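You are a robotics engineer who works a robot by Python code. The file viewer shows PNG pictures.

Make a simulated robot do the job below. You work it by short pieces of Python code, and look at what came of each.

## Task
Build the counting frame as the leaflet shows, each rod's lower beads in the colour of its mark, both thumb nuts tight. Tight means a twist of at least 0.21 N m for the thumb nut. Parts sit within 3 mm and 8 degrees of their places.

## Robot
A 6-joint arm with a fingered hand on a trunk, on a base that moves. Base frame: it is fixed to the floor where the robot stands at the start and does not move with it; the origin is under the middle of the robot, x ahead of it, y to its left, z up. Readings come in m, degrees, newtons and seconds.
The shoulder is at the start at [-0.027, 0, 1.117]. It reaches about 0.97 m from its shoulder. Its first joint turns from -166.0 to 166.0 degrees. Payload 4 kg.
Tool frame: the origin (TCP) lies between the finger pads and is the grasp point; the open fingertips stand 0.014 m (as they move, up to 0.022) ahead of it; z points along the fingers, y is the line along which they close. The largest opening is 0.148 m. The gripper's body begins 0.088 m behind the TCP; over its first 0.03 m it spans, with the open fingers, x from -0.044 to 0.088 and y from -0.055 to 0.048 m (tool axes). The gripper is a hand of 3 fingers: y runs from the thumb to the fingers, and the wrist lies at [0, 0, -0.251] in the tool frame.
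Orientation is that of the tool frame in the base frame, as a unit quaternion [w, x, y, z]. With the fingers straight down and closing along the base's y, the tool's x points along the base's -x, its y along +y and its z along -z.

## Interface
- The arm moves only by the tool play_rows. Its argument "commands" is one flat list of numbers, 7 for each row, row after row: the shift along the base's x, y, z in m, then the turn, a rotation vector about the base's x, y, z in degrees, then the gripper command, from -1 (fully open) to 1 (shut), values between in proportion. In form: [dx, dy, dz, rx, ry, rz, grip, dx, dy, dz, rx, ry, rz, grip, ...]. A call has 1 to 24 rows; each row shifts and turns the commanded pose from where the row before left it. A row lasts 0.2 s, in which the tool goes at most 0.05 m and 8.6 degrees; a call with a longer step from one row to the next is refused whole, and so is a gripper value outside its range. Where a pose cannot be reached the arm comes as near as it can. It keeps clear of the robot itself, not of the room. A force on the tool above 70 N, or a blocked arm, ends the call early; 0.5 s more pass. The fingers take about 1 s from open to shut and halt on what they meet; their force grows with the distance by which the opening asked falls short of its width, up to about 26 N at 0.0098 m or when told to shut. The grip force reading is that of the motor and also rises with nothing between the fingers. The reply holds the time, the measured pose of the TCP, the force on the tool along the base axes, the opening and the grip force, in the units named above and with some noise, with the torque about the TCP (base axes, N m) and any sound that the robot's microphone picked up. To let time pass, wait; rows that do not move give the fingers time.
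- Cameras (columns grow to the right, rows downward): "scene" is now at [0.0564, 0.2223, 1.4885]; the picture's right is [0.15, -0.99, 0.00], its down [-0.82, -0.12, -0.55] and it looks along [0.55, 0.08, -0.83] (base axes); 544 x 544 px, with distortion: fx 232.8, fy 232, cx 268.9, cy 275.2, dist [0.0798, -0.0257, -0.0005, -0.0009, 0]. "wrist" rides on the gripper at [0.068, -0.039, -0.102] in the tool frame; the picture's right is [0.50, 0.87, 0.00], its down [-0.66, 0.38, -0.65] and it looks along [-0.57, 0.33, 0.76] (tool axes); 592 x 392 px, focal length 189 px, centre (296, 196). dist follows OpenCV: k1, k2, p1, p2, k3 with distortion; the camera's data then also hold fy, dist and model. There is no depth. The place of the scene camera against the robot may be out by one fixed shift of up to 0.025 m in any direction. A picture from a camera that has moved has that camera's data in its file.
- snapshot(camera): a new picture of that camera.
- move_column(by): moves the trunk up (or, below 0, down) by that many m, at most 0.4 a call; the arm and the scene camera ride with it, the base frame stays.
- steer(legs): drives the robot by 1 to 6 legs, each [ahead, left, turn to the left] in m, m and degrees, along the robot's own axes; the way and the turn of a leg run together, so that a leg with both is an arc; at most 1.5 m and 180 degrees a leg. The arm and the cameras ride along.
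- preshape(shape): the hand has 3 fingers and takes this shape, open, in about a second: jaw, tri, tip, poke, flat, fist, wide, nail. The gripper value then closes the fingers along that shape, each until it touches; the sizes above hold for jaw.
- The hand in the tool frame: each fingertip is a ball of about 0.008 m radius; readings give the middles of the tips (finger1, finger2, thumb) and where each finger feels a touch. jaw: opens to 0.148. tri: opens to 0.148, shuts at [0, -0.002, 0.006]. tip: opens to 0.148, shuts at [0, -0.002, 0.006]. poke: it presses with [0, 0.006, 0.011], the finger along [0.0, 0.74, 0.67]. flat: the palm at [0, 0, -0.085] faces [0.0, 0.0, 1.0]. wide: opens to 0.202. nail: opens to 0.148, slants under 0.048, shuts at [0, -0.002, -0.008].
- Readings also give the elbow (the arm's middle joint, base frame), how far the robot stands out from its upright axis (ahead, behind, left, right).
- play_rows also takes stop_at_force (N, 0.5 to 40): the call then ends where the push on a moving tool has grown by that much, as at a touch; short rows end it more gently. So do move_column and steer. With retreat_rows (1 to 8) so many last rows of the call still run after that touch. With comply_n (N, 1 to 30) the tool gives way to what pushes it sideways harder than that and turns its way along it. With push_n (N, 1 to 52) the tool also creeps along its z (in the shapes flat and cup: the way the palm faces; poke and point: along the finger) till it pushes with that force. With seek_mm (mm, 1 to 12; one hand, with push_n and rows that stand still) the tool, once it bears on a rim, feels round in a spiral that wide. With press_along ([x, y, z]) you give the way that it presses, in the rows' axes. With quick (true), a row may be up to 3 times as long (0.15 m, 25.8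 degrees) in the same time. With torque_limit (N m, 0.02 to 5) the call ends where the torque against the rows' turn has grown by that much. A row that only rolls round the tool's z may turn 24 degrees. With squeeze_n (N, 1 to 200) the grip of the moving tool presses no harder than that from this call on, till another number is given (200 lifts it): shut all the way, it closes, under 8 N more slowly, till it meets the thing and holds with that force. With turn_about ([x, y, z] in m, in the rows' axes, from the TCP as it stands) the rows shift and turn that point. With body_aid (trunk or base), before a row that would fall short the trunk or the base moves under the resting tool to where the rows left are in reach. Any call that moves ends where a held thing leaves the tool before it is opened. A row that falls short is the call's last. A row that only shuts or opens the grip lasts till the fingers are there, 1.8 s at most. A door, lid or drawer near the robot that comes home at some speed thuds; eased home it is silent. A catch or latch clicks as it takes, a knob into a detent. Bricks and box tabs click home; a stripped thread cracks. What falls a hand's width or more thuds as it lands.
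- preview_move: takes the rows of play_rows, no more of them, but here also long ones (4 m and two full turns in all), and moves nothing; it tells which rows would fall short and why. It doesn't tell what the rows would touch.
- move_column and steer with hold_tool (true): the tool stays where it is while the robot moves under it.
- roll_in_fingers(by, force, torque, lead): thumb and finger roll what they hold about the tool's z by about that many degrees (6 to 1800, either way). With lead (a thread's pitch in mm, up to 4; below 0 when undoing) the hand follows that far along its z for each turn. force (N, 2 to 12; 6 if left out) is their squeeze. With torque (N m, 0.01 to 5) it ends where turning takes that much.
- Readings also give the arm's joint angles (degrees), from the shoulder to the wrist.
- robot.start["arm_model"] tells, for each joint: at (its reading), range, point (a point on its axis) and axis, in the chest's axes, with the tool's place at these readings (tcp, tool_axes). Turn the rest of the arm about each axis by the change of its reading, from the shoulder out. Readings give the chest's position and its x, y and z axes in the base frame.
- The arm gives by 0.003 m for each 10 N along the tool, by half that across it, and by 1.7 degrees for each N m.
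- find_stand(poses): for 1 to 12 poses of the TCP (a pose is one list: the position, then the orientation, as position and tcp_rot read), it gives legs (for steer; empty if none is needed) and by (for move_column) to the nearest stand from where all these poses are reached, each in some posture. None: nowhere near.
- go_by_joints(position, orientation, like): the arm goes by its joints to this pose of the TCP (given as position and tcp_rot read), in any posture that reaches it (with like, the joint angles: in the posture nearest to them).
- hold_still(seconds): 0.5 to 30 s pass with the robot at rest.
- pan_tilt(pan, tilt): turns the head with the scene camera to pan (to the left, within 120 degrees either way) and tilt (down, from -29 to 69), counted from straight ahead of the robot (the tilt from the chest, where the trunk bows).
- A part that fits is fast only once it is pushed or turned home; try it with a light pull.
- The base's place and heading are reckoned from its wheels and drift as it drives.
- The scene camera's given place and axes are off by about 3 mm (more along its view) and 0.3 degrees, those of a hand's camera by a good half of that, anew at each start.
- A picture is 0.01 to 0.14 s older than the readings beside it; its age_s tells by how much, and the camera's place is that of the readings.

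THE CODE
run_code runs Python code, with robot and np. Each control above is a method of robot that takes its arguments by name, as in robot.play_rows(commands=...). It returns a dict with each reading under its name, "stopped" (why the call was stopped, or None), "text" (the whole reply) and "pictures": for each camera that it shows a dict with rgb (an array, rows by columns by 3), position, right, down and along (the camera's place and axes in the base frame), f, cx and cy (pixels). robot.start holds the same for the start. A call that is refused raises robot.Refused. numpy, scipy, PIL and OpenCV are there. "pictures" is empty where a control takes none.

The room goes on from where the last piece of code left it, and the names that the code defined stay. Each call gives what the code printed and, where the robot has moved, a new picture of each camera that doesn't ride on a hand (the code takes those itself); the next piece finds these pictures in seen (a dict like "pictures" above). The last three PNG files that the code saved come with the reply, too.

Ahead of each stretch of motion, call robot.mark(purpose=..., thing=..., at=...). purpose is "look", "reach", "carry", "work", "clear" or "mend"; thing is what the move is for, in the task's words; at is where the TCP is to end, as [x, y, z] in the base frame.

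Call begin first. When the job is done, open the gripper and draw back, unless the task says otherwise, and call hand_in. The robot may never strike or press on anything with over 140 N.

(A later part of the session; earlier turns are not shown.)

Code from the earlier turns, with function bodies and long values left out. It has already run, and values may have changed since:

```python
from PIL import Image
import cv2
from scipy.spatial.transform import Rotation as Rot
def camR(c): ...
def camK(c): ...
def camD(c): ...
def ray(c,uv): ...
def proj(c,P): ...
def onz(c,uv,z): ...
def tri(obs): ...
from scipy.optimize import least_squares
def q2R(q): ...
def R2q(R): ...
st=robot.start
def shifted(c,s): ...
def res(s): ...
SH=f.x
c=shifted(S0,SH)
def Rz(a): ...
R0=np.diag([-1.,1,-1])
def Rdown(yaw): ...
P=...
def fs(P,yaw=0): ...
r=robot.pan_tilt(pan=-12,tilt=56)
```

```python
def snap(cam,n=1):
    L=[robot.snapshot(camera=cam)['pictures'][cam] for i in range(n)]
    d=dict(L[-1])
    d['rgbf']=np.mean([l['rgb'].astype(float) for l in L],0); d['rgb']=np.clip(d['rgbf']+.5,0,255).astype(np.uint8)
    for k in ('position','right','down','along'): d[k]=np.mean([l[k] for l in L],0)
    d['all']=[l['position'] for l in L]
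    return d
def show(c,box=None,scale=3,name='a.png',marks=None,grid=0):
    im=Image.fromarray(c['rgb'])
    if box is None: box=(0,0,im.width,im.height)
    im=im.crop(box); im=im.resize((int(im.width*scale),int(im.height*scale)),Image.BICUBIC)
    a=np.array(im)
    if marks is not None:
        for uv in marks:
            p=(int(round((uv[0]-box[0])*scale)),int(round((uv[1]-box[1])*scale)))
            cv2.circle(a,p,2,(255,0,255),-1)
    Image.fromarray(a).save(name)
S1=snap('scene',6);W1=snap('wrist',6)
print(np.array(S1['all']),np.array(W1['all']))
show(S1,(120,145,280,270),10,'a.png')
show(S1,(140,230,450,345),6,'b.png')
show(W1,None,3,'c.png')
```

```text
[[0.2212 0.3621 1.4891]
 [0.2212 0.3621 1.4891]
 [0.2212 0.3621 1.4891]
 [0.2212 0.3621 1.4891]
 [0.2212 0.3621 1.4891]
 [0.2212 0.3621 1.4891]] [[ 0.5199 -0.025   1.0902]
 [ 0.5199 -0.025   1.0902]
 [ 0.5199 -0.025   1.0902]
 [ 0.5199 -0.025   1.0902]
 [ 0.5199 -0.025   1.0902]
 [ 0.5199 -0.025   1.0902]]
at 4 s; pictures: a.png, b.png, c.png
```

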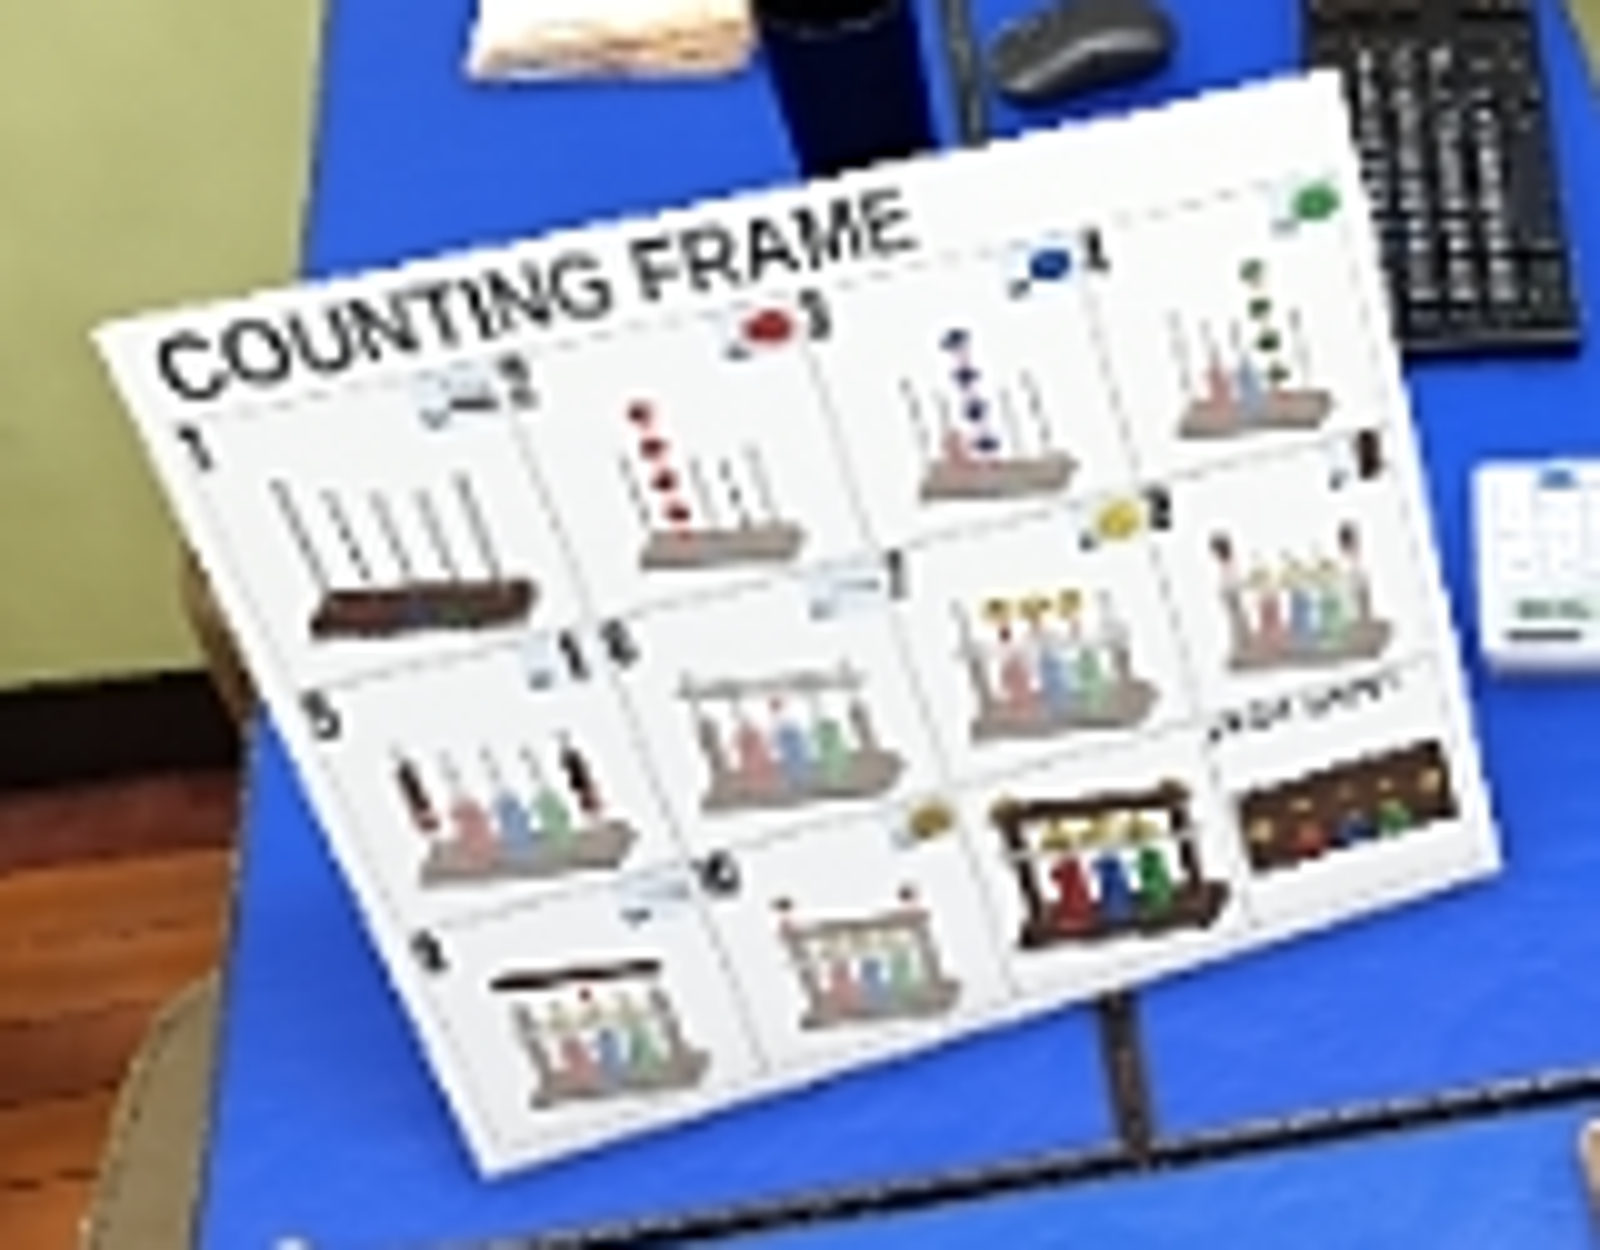

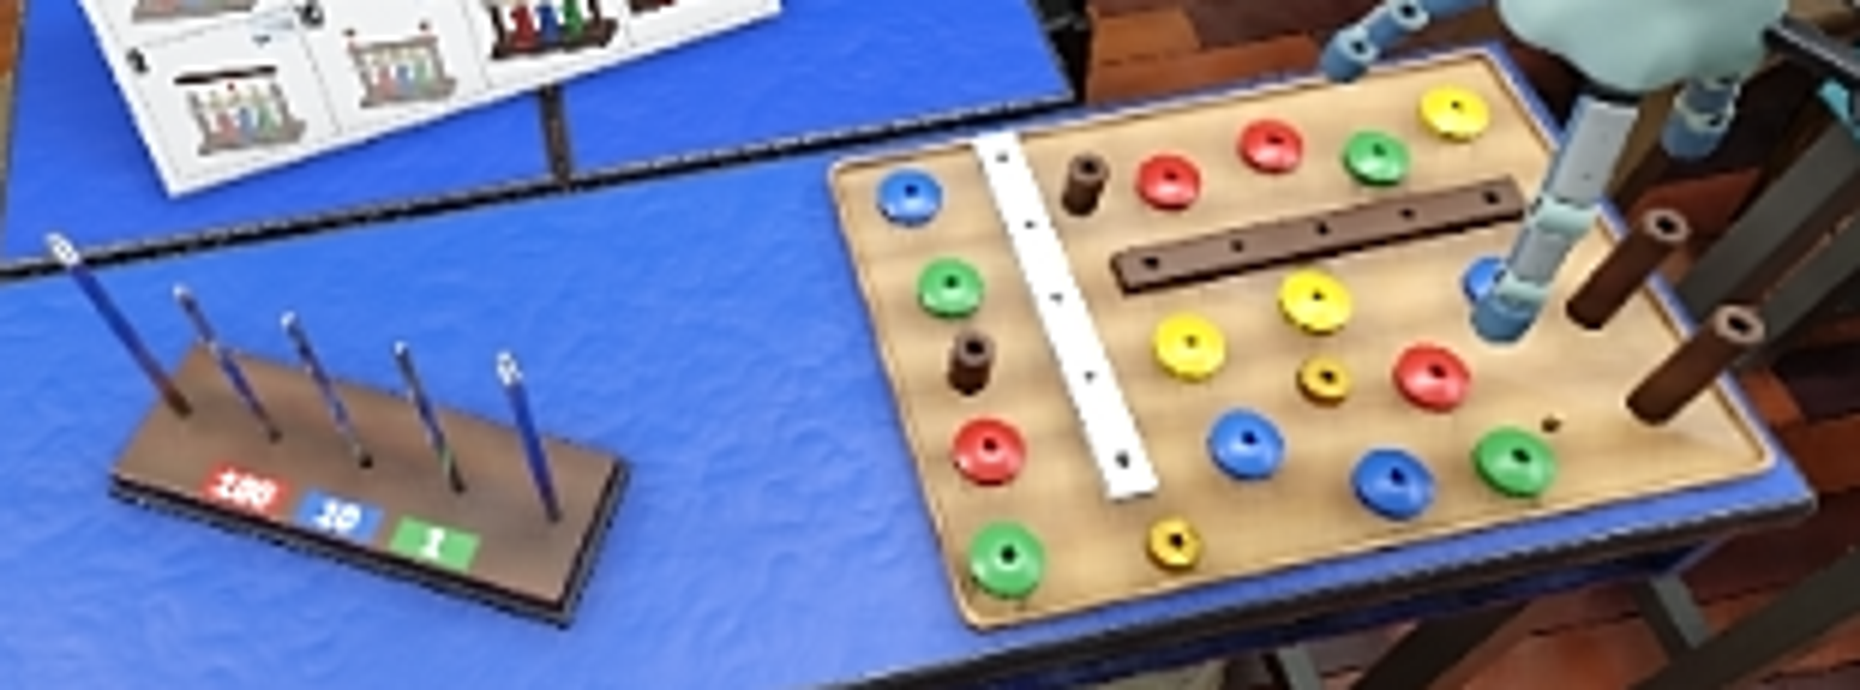

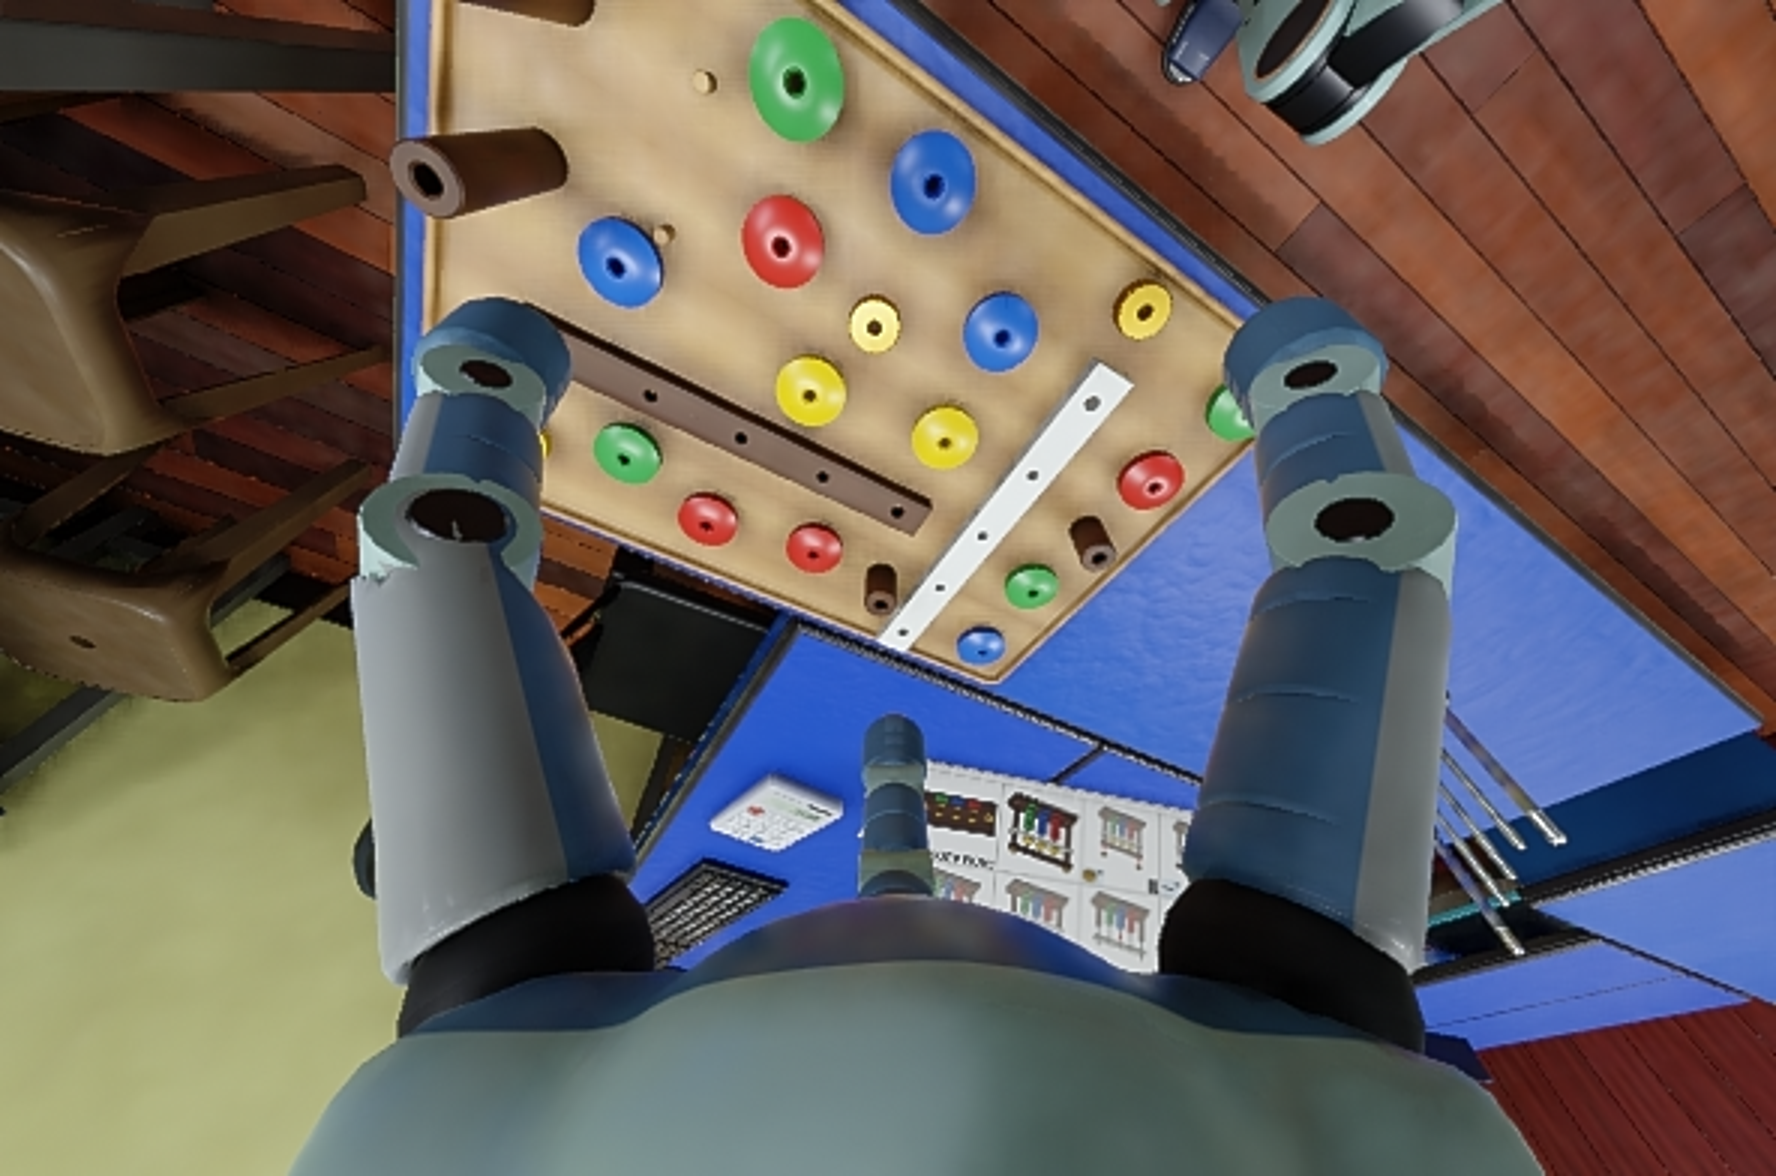

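```python
def sb(p): return np.array([140+p[0]/6,230+p[1]/6])
def wb(p): return np.array(p)/3
F={'gFR':((1520,456),(793,82)),'bF':((1397,477),(933,184)),'rM':((1436,372),(781,246)),'bM':((1248,439),(1001,337)),'nM':((1327,375),(874,327)),'nF':((1176,541),(1144,312)),
'yM':((1317,296),(809,396)),'yL':((1191,342),(944,442)),'rL':((989,444),(1155,487)),'gL':((951,283),(1033,592)),'bL':((911,190),(982,651)),'rB1':((1170,176),(813,554)),'rB2':((1274,140),(706,525)),'gB':((1379,152),(624,459)),
'sL':((975,349),(1099,557)),'sB':((1090,168),(880,604)),'lB':((1664,226),(426,180)),
'T1':((1151,262),(897,512)),'T2':((1237,246),(822,477)),'T3':((1322,229),(741,438)),'T4':((1407,214),(651,395)),
'W1':((1122,459),(1092,403)),'W2':((1089,376),(1032,475)),'W3':((1057,297),(982,535)),'W4':((1029,225),(940,588)),'W5':((1002,157),(903,632)),
'rod1':((55,238),(1560,842)),'rod2':((181,290),(1522,848)),'rod3':((288,317),(1513,878)),'rod4':((400,345),(1507,905)),'rod5':((505,356),(1521,951))}
rd=r=robot.hold_still if False else None
pos=np.array([0.5813,0.0255,0.9865]);Rt=q2R([0,-0.076,0.997,0])
tips=pos+np.array(st['fingertips'])@Rt.T
print(proj(shifted(S1,SH),tips), (proj(shifted(S1,SH),tips)-[140,230])*6)
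def adj(c,s,rv):
    d=dict(c); d['position']=np.array(c['position'])+s; R=Rot.from_rotvec(rv).as_matrix()
    for k in ('right','down','along'): d[k]=R@np.array(c[k])
    return d
tipuv=np.array([sb((1498,318)),sb((1345,60)),sb((1695,138))])
def res(x):
    c=adj(S1,x[:3],x[3:6]); out=list((proj(c,tips)-tipuv).ravel()*0.4)
    for k,(a,b) in F.items():
        P,e=tri([(c,sb(a)),(W1,wb(b))])
        out+=list(proj(c,P)[0]-sb(a))+list(proj(W1,P)[0]-wb(b))
    return np.array(out+list((x[:3]-SH)/0.02)+list(x[3:6]/0.02))
f=least_squares(res,np.r_[SH,0,0,0]);print(f.x,np.round(f.fun[:6]/.4,1))
S1c=adj(S1,f.x[:3],f.x[3:]); SX=f.x
PT={}
for k,(a,b) in F.items():
    P,e=tri([(S1c,sb(a)),(W1,wb(b))]);PT[k]=P;print(k,P,e)
```

```text
[[388.9001 282.1784]
 [363.5253 239.2857]
 [420.4331 251.2017]] [[1493.4006  313.0706]
 [1341.1518   55.7141]
 [1682.5988  127.2104]]
[ 0.0453  0.0273 -0.0205 -0.0561  0.0618 -0.0012] [ 0.6  7.7  1.7  4.3 -1.   6.1]
gFR [ 0.5381 -0.056   0.8045] [array([-0.3, -0.3]), array([ 0. , -1.3])]
bF [0.5299 0.0073 0.7972] [array([0., 0.]), array([-0. ,  0.1])]
rM [ 0.5891 -0.0307  0.7995] [array([0., 0.]), array([-0. ,  0.1])]
bM [0.5562 0.0772 0.7898] [array([0. , 0.1]), array([-0.1,  0.2])]
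nM [0.5929 0.0242 0.7898] [array([0.1, 0.1]), array([-0.1,  0.3])]
nF [0.5032 0.1262 0.7842] [array([-0.1, -0.1]), array([ 0.1, -0.2])]
yM [0.6419 0.018  0.792 ] [array([0. , 0.1]), array([-0.1,  0.2])]
yL [0.6172 0.0944 0.7873] [array([-0. , -0.1]), array([ 0.1, -0.1])]
rL [0.559  0.2164 0.7859] [array([-0., -0.]), array([ 0., -0.])]
gL [0.6628 0.2238 0.7834] [array([-0.1, -0.6]), array([ 0.5, -0.8])]
bL [0.7292 0.2395 0.7826] [array([ 0. , -0.8]), array([ 0.7, -1.1])]
rB1 [0.7331 0.0816 0.7843] [array([ 0. , -0.4]), array([ 0.3, -0.5])]
rB2 [0.755  0.0138 0.7879] [array([ 0. , -0.1]), array([ 0.1, -0.2])]
gB [ 0.7404 -0.0453  0.7924] [array([-0. ,  0.1]), array([-0.2,  0.3])]
sL [0.6091 0.2203 0.8014] [array([-0. , -0.2]), array([ 0.2, -0.3])]
sB [0.7284 0.1358 0.8013] [array([ 0. , -0.4]), array([ 0.4, -0.6])]
lB [ 0.6248 -0.1203  0.8824] [array([0.5, 1.1]), array([-0.2,  4.6])]
T1 [0.6726 0.105  0.7835] [array([-0. , -0.2]), array([ 0.2, -0.3])]
T2 [0.681  0.0528 0.7854] [array([-0. , -0.1]), array([ 0.1, -0.2])]
T3 [0.6883 0.0017 0.7889] [array([0. , 0.2]), array([-0.2,  0.3])]
T4 [ 0.6941 -0.0485  0.7938] [array([0. , 0.3]), array([-0.3,  0.5])]
W1 [0.5498 0.1449 0.7826] [array([-0., -0.]), array([ 0., -0.])]
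W2 [0.6011 0.1536 0.7811] [array([-0.1, -0.2]), array([ 0.2, -0.4])]
W3 [0.653  0.1626 0.7794] [array([-0. , -0.3]), array([ 0.2, -0.4])]
W4 [0.7036 0.1714 0.78  ] [array([-0. , -0.6]), array([ 0.5, -0.9])]
W5 [0.7548 0.1799 0.7789] [array([ 0. , -0.8]), array([ 0.7, -1. ])]
rod1 [0.5675 0.6368 0.9174] [array([ 3.7, 15.7]), array([-7.6, 16.6])]
rod2 [0.5696 0.5942 0.9119] [array([1.1, 7. ]), array([-4.3,  7.3])]
rod3 [0.5665 0.5479 0.9299] [array([-0. , -0.2]), array([ 0.2, -0.2])]
rod4 [0.56   0.4986 0.9481] [array([-0.3, -6.6]), array([ 5.9, -7.1])]
rod5 [0.5525 0.4519 0.9756] [array([ -0. , -11.6]), array([ 12.1, -13.4])]
at 4 s; pictures: none, as the robot has not moved
```

```python
rw=[(1521,951),(1507,905),(1513,878),(1522,848),(1560,842)]
for i in range(5): F['rod%d'%(i+1)]=(F['rod%d'%(i+1)][0],rw[i])
f=least_squares(res,np.r_[SH,0,0,0],loss='soft_l1',f_scale=0.5);print(f.x,np.round(f.fun[:6]/.4,1))
S1c=adj(S1,f.x[:3],f.x[3:]); SX=f.x
for k,(a,b) in F.items():
    P,e=tri([(S1c,sb(a)),(W1,wb(b))]);PT[k]=P;print(k,P,e)
show(W1,(460,215,560,335),9,'a.png')
show(W1,(110,0,410,190),6,'b.png')
```

```text
[-0.0033  0.0024 -0.0234 -0.0027  0.0008  0.0018] [-0.4  0.3 -0.   0.5 -1.9 -0.4]
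gFR [ 0.5411 -0.0588  0.7739] [array([-0., -0.]), array([-0., -0.])]
bF [0.531  0.01   0.7746] [array([0.1, 0.1]), array([-0. ,  0.4])]
rM [ 0.5949 -0.0314  0.7739] [array([-0. , -0.1]), array([ 0. , -0.2])]
bM [0.5581 0.0827 0.7736] [array([0., 0.]), array([-0. ,  0.1])]
nM [0.5974 0.0273 0.7704] [array([0. , 0.1]), array([-0. ,  0.2])]
nF [0.5027 0.1336 0.7694] [array([-0., -0.]), array([ 0., -0.])]
yM [0.6485 0.0203 0.7744] [array([-0., -0.]), array([ 0. , -0.1])]
yL [0.6216 0.0997 0.7736] [array([-0. , -0.1]), array([ 0. , -0.1])]
rL [0.5607 0.2248 0.7756] [array([0.1, 0.1]), array([-0.1,  0.2])]
gL [0.6691 0.232  0.7744] [array([-0. , -0.1]), array([ 0. , -0.1])]
bL [0.7387 0.248  0.7746] [array([0. , 0.1]), array([-0.1,  0.1])]
rB1 [0.7423 0.0856 0.7732] [array([-0., -0.]), array([ 0. , -0.1])]
rB2 [0.7657 0.0155 0.7748] [array([-0., -0.]), array([ 0., -0.])]
gB [ 0.7524 -0.0464  0.7749] [array([-0. , -0.1]), array([ 0.1, -0.1])]
sL [0.6122 0.2278 0.7928] [array([-0. , -0.1]), array([ 0.1, -0.1])]
sB [0.7359 0.1406 0.7932] [array([-0., -0.]), array([ 0., -0.])]
lB [ 0.6394 -0.1385  0.8443] [array([-0., -0.]), array([-0., -0.])]
T1 [0.6792 0.1102 0.7717] [array([-0., -0.]), array([ 0., -0.])]
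T2 [0.6886 0.0564 0.7713] [array([-0. , -0.1]), array([ 0.1, -0.1])]
T3 [0.6972 0.0031 0.7721] [array([0. , 0.1]), array([-0. ,  0.1])]
T4 [ 0.7053 -0.0502  0.7726] [array([-0., -0.]), array([ 0., -0.])]
W1 [0.5513 0.1523 0.7694] [array([0. , 0.1]), array([-0.1,  0.1])]
W2 [0.6048 0.1607 0.7692] [array([-0. , -0.1]), array([ 0. , -0.1])]
W3 [0.6588 0.1695 0.7688] [array([0. , 0.1]), array([-0.1,  0.1])]
W4 [0.7116 0.1782 0.7705] [array([-0. , -0.1]), array([ 0. , -0.1])]
W5 [0.7654 0.1868 0.77  ] [array([0., 0.]), array([-0. ,  0.1])]
rod1 [0.6037 0.6638 0.9436] [array([0. , 0.2]), array([-0.1,  0.2])]
rod2 [0.5857 0.6124 0.9264] [array([-0. , -0.3]), array([ 0.2, -0.3])]
rod3 [0.5681 0.5628 0.9259] [array([-0. , -0.1]), array([ 0. , -0.1])]
rod4 [0.5497 0.5114 0.9267] [array([-0., -0.]), array([ 0., -0.])]
rod5 [0.5309 0.4614 0.9443] [array([-0., -0.]), array([ 0., -0.])]
at 4 s; pictures: a.png, b.png
```

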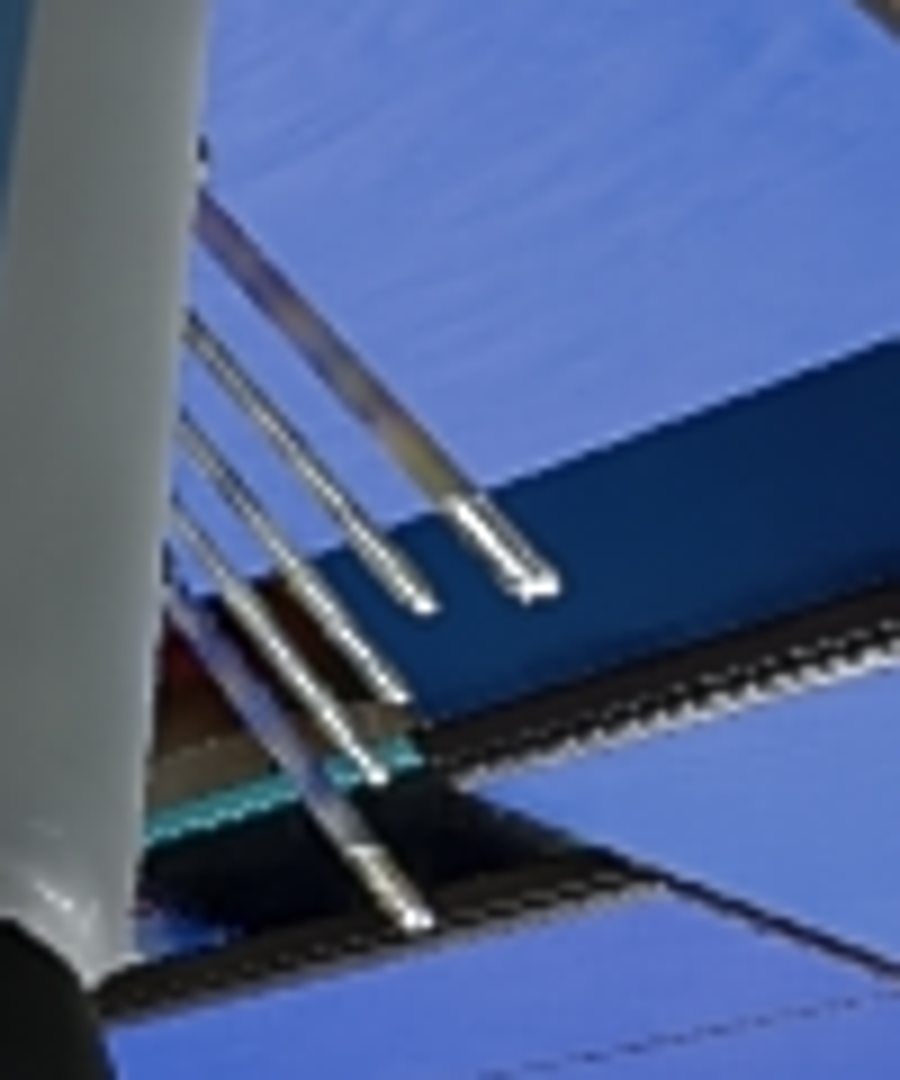

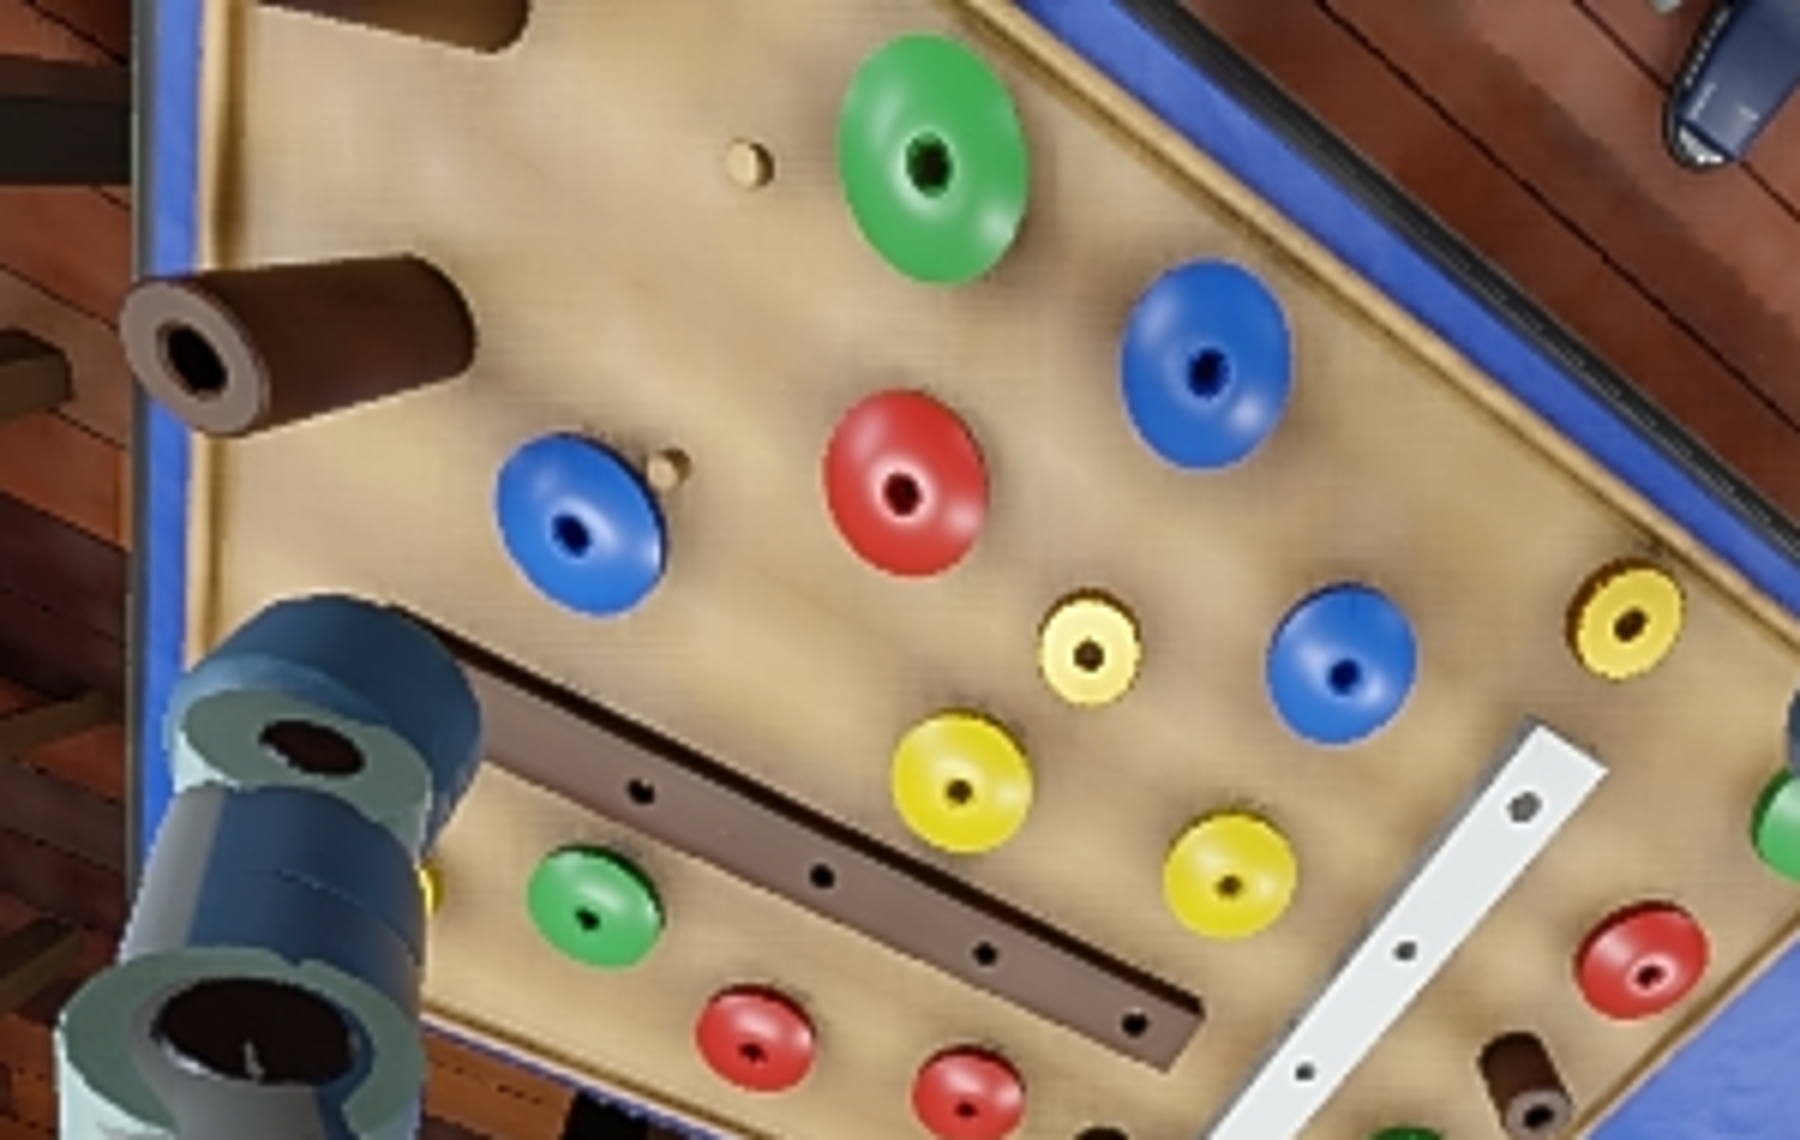

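```python
def b2(p): return np.array([110+p[0]/6,p[1]/6])
def fitcirc(P):
    P=np.array(P)[:,:2];A=np.c_[2*P,np.ones(len(P))];s=np.linalg.lstsq(A,(P**2).sum(1),rcond=None)[0]
    return s[:2],np.sqrt(s[2]+s[0]**2+s[1]**2)
for z in (0.76,0.765,0.77):
    print(z,'green',fitcirc([onz(W1,b2(p),z) for p in [(920,33),(838,150),(942,284),(1030,175),(1000,80),(865,230)]]),PT['gFR'])
print('hole',fitcirc([onz(W1,b2(p),0.774) for p in [(927,134),(905,163),(930,195),(952,167)]]))
print('nut',fitcirc([onz(W1,b2(p),0.770) for p in [(1088,596),(1038,652),(1090,707),(1140,652)]]))
print('nut hole',fitcirc([onz(W1,b2(p),0.770) for p in [(1088,639),(1074,654),(1088,670),(1103,654)]]))
print('sp top',fitcirc([onz(W1,b2(p),0.8443) for p in [(165,280),(122,325),(225,436),(271,385)]]))
print('sp hole',fitcirc([onz(W1,b2(p),0.8443) for p in [(180,319),(160,342),(208,396),(228,372)]]))
for z in (0.75,0.755,0.76): print(z,'sp bottom',fitcirc([onz(W1,b2(p),z) for p in [(410,256),(445,272),(468,305),(475,340),(462,372)]]))
print('white end',onz(W1,b2((1541,722)),.7695),onz(W1,b2((1608,770)),.7695))
print('brown end',onz(W1,b2((1206,1018)),.772),onz(W1,b2((1168,1072)),.772))
for z in (0.765,0.77,0.775):
    print(z,[onz(S1c,sb(p),z)[:2] for p in [(183,412),(275,437),(366,463),(459,490),(555,518)]])
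print('base corners',[onz(S1c,sb(p),0.772)[:2] for p in [(110,468),(205,345),(625,458),(565,600)]])
print('tray corner',tri([(S1c,sb((830,165))),(W1,wb((999,683)))]))
print('peg',tri([(S1c,sb((1553,420))),(W1,b2((746,165)))]))
print('table corner',tri([(S1c,np.array((44.5,396))),(W1,wb((1765,724)))]))
```

```text
0.76 green (array([ 0.541 , -0.0587]), np.float64(0.02035679118202178)) [ 0.5411 -0.0588  0.7739]
0.765 green (array([ 0.5406, -0.0581]), np.float64(0.020048541769813986)) [ 0.5411 -0.0588  0.7739]
0.77 green (array([ 0.5403, -0.0576]), np.float64(0.01974029235760688)) [ 0.5411 -0.0588  0.7739]
hole (array([ 0.5409, -0.0583]), np.float64(0.00480396036857729))
nut (array([0.5969, 0.0273]), np.float64(0.013794284278244657))
nut hole (array([0.5973, 0.0275]), np.float64(0.0038958764672509705))
sp top (array([ 0.6388, -0.1376]), np.float64(0.011480431358160159))
sp hole (array([ 0.6388, -0.1382]), np.float64(0.005434327783012907))
0.75 sp bottom (array([ 0.6412, -0.1404]), np.float64(0.01169020053766543))
0.755 sp bottom (array([ 0.6394, -0.1387]), np.float64(0.011518386890684426))
0.76 sp bottom (array([ 0.6376, -0.137 ]), np.float64(0.011346573243770563))
white end [0.5329 0.1364 0.7695] [0.5293 0.1623 0.7695]
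brown end [0.6624 0.1272 0.772 ] [0.687  0.1316 0.772 ]
0.765 [array([0.612 , 0.6705]), array([0.5932, 0.618 ]), array([0.5741, 0.5666]), array([0.5548, 0.515 ]), array([0.5352, 0.4625])]
0.77 [array([0.6092, 0.6683]), array([0.5905, 0.6162]), array([0.5716, 0.5652]), array([0.5524, 0.5139]), array([0.5329, 0.4618])]
0.775 [array([0.6064, 0.6661]), array([0.5878, 0.6144]), array([0.569 , 0.5637]), array([0.55  , 0.5128]), array([0.5307, 0.4611])]
base corners [array([0.576 , 0.6994]), array([0.6511, 0.663 ]), array([0.5653, 0.4247]), array([0.4862, 0.4548])]
tray corner (array([0.7653, 0.296 , 0.7674]), [array([0. , 0.4]), array([-0.3,  0.5])])
peg (array([ 0.5659, -0.0895,  0.7655]), [array([0., 0.]), array([0. , 0.1])])
table corner (array([0.3457, 0.9398, 0.7559]), [array([0.1, 0.3]), array([-0.2,  0.2])])
at 4 s; pictures: none, as the robot has not moved
```

```python
PT['yB']=onz(S1c,sb((1456,105)),0.7742); PT['bR']=onz(W1,wb((616,267)),0.7742); PT['gFL']=onz(S1c,sb((1008,554)),0.7742)
PT['lF']=onz(S1c,sb((1740,325)),0.8443); PT['T5']=onz(S1c,sb((1491,198)),0.772)
PT['peg1']=np.array([0.5659,-0.0895,0.7655]); PT['peg2']=onz(W1,b2((665,468)),0.7655)
for k in ('yB','bR','gFL','lF','T5','peg2'): print(k,PT[k])
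trayc=[onz(S1c,sb(p),0.765)[:2] for p in [(828,163),(1485,50),(1782,462),(965,630)]];print(trayc)
rad={'g':.02,'b':.02,'r':.02,'y':.02,'n':.014,'s':.0115,'l':.0115,'p':.004}
ontray=set(['gFR','bF','rM','bM','nM','nF','yM','yL','rL','gL','bL','rB1','rB2','gB','sL','sB','lB','yB','bR','gFL','lF','peg1','peg2','W','T'])
def segd(p,a,b):
    t=np.clip((p-a)@(b-a)/((b-a)@(b-a)),0,1); return np.linalg.norm(p-a-t*(b-a))
def obst_dist(p,excl):
    D={}
    for k in ontray:
        if k==excl: continue
        if k in 'WT':
            a,b=PT[k+'1'][:2],PT[k+'5'][:2];u=(b-a)/np.linalg.norm(b-a)
            D[k]=segd(p,a-u*.012,b+u*.012)-.013
        else: D[k]=np.linalg.norm(p-PT[k][:2])-rad[k[0]]
    for i in range(4): D['rim%d'%i]=segd(p,trayc[i],trayc[(i+1)%4])-0.005
    k=min(D,key=D.get); return D[k],k
def clear(k,yaw,rf,c=None):
    c=PT[k][:2] if c is None else c
    best=(9,'')
    for a in (-90,150,30):
        u=np.array([np.cos(np.radians(a+yaw)),np.sin(np.radians(a+yaw))])
        for rr in (rf-0.006,rf,rf+0.004):
            d,n=obst_dist(c+u*rr,k); best=min(best,(d-0.011,n))
    return best
for k in ['rM','rL','rB1','rB2','bF','bM','bL','bR','gFR','gFL','gL','gB','yM','yL','yB']:
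    print(k,' '.join('%d:%.0f'%(y,1000*clear(k,y,0.035)[0]) for y in range(-60,60,10)))
```

```text
yB [ 0.7877 -0.1058  0.7742]
bR [ 0.6538 -0.0902  0.7742]
gFL [0.4977 0.2241 0.7742]
lF [ 0.5761 -0.1504  0.8443]
T5 [ 0.7148 -0.1041  0.772 ]
peg2 [ 0.6291 -0.0796  0.7655]
[array([0.7708, 0.2968]), array([ 0.8412, -0.146 ]), array([ 0.5355, -0.1998]), array([0.4616, 0.2505])]
rM -60:-9 -50:-7 -40:-2 -30:4 -20:9 -10:7 0:6 10:5 20:5 30:0 40:-5 50:-9
rL -60:-14 -50:-15 -40:-14 -30:-12 -20:-9 -10:-5 0:-0 10:-1 20:-5 30:-7 40:-10 50:-13
rB1 -60:-5 -50:-6 -40:-3 -30:2 -20:6 -10:7 0:4 10:0 20:-3 30:-4 40:-5 50:-4
rB2 -60:3 -50:-1 -40:-4 -30:-5 -20:-6 -10:-7 0:-5 10:-0 20:4 30:7 40:7 50:7
bF -60:-14 -50:-15 -40:-16 -30:-11 -20:-6 -10:-12 0:-15 10:-15 20:-14 30:-15 40:-15 50:-15
bM -60:7 -50:7 -40:4 -30:-1 -20:-4 -10:-4 0:-1 10:4 20:7 30:4 40:4 50:7
bL -60:-11 -50:-11 -40:-13 -30:-15 -20:-16 -10:-15 0:-13 10:-10 20:-6 30:-3 40:-7 50:-9
bR -60:4 -50:-0 -40:-3 -30:-7 -20:-11 -10:-10 0:-11 10:-12 20:-8 30:-4 40:1 50:6
gFR -60:-15 -50:-14 -40:-15 -30:-12 -20:-8 -10:-13 0:-15 10:-14 20:-15 30:-16 40:-15 50:-16
gFL -60:-15 -50:-15 -40:-14 -30:-15 -20:-14 -10:-14 0:-15 10:-15 20:-14 30:-15 40:-15 50:-14
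gL -60:-5 -50:-6 -40:-5 -30:-3 -20:-0 -10:-1 0:-3 10:-3 20:-2 30:-4 40:-4 50:-4
gB -60:-14 -50:-11 -40:-7 -30:-2 -20:3 -10:-3 0:-8 10:-11 20:-14 30:-16 40:-16 50:-16
yM -60:-9 -50:-13 -40:-16 -30:-17 -20:-18 -10:-17 0:-15 10:-13 20:-12 30:-11 40:-6 50:-4
yL -60:-1 -50:0 -40:-2 -30:-4 -20:-4 -10:-4 0:-2 10:2 20:4 30:-1 40:-4 50:-4
yB -60:0 -50:-4 -40:-6 -30:-8 -20:-8 -10:-8 0:-6 10:-6 20:-6 30:-4 40:-1 50:3
at 4 s; pictures: none, as the robot has not moved
```

```python
STATE={'pos':np.array([0.5813,0.0255,0.9865]),'R':q2R([0,-0.076,0.997,0]),'g':-1.0}
LOG=[]
def gw(w): return float(np.clip(1-2*w/0.148,-1,1))
def upd(r,g=None):
    STATE['pos']=np.array(r['position'],float); STATE['R']=q2R(r['tcp_rot']); STATE['r']=r
    if g is not None: STATE['g']=g
    LOG.append({k:v for k,v in r.items() if k!='pictures'})
def yawof(R): return np.degrees(np.arctan2(-R[0,1],R[1,1]))
def brief(r):
    extra=[l for l in r['text'].split('\n') if l.split(':')[0] not in ('time_s','position','tcp_rot','force','moment','width','gripper_force','shape','fingertips','joint angles','elbow','trunk travel left (down, up)','robot x, y, heading','stands out','chest position','chest axes','head pan, tilt')]
    R=q2R(r['tcp_rot'])
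    print('t',r['time_s'],'pos',r['position'],'yaw %.1f'%yawof(R),'z',np.round(R[:2,2],3),'F',r['force'],'M',r['moment'],'w',r['width'],'gf',r['gripper_force'],'stop',r['stopped'],extra)
def curve(pts,blend=0.05):
    pts=[np.array(p,float) for p in pts]; out=[pts[0]]
    for i in range(1,len(pts)-1):
        a,b,c=pts[i-1],pts[i],pts[i+1]; la,lc=np.linalg.norm(b-a),np.linalg.norm(c-b)
        bl=blend[i-1] if hasattr(blend,'__len__') else blend
        da=min(bl,la*(0.5 if i>1 else 0.9)); dc=min(bl,lc*(0.5 if i<len(pts)-2 else 0.9))
        p0=b+(a-b)/max(la,1e-9)*da; p2=b+(c-b)/max(lc,1e-9)*dc
        for t in np.linspace(0,1,20): out.append((1-t)**2*p0+2*t*(1-t)*b+t*t*p2)
    out.append(pts[-1]); return np.array(out)
def plan(pts,yaw=None,g=None,v=0.042,blend=0.05,tw=(0,1),gwin=(0,0.8),R=None,ease=(2,3)):
    C=curve([STATE['pos']]+list(pts),blend); s=np.r_[0,np.cumsum(np.linalg.norm(np.diff(C,axis=0),axis=1))]; L=s[-1]
    Rt=R if R is not None else (STATE['R'] if yaw is None else Rdown(yaw))
    rv=np.degrees(Rot.from_matrix(Rt@STATE['R'].T).as_rotvec()); ang=np.linalg.norm(rv)
    for n in range(1,60):
        wgt=np.array([min(1,(i+1)/(ease[0]+1),(n-i)/(ease[1]+1)) for i in range(n)]); u=np.r_[0,np.cumsum(wgt)]/wgt.sum()
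        tt=np.arange(n+1)/n
        a=np.clip((tt-tw[0])/(tw[1]-tw[0]),0,1); a=0.5*a+0.5*(a*a*(3-2*a))
        if np.max(np.diff(u))*L<=v and np.max(np.diff(a))*ang<=8.3: break
    Q=np.array([np.interp(u*L,s,C[:,j]) for j in range(3)]).T
    g1=STATE['g'] if g is None else g
    G=STATE['g']+(g1-STATE['g'])*np.clip((tt-gwin[0])/(gwin[1]-gwin[0]),0,1)
    return np.c_[np.diff(Q,axis=0),np.outer(np.diff(a),rv),G[1:]]
def play(rows,quiet=False,**kw):
    rows=np.array(rows,float).reshape(-1,7)
    for i in range(0,len(rows),24):
        part=rows[i:i+24]
        r=robot.play_rows(commands=[float(x) for x in part.ravel()],**kw); upd(r,float(part[-1,6]))
        if not quiet: brief(r)
        if r['stopped']: break
    return r
def wsnap(n=3):
    c=snap('wrist',n); c['tp']=STATE['pos'].copy(); c['tR']=STATE['R'].copy(); return c
tgt=[PT['rM'][0],PT['rM'][1],0.82]
robot.mark(purpose='reach',thing='red bead',at=[tgt[0],tgt[1],0.775])
rows=plan([[tgt[0],tgt[1],0.90],tgt],yaw=10.2,g=gw(0.052));print(len(rows))
r=play(rows);print(r['text'])
W2=wsnap();show(W2,None,3,'a.png')
S2=snap('scene',3);show(S2,(300,200,450,345),8,'b.png')
```

```text
7
t 5.4 pos [0.5953, -0.0324, 0.8197] yaw 10.2 z [-0.004 -0.   ] F [0.7, 0.0, -0.2] M [-0.01, 0.01, 0.0] w 0.0573 gf 0.0 stop None ["joints allow a turn about the tool's z of: [300.0, -40.0]"]
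time_s: 5.4
position: [0.5953, -0.0324, 0.8197]
tcp_rot: [-0.002, -0.089, 0.996, 0.0]
force: [0.7, 0.0, -0.2]
moment: [-0.01, 0.01, 0.0]
width: 0.0573
gripper_force: 0.0
shape: jaw
fingertips: [[0.03, 0.0176, 0.0055], [-0.0303, 0.0169, 0.0059], [-0.0003, -0.0364, 0.0057]]
joint angles: [32.7, 36.2, 0.0, 111.2, 9.6, 26.3, -132.6]
elbow: [0.4331, 0.0603, 1.3631]
joints allow a turn about the tool's z of: [300.0, -40.0]
trunk travel left (down, up): [-0.267, 0.05]
robot x, y, heading: [0.196, 0.1634, 8.7]
stands out: [0.432, 0.283, 0.347, 0.329]
chest position: [0.1386, 0.1545, 1.1217]
chest axes: [[0.9787, 0.1501, -0.14], [-0.1516, 0.9884, 0.0], [0.1383, 0.0213, 0.9902]]
head pan, tilt: [-12.0, 56.0]
at 5 s; pictures: scene, a.png, b.png
```

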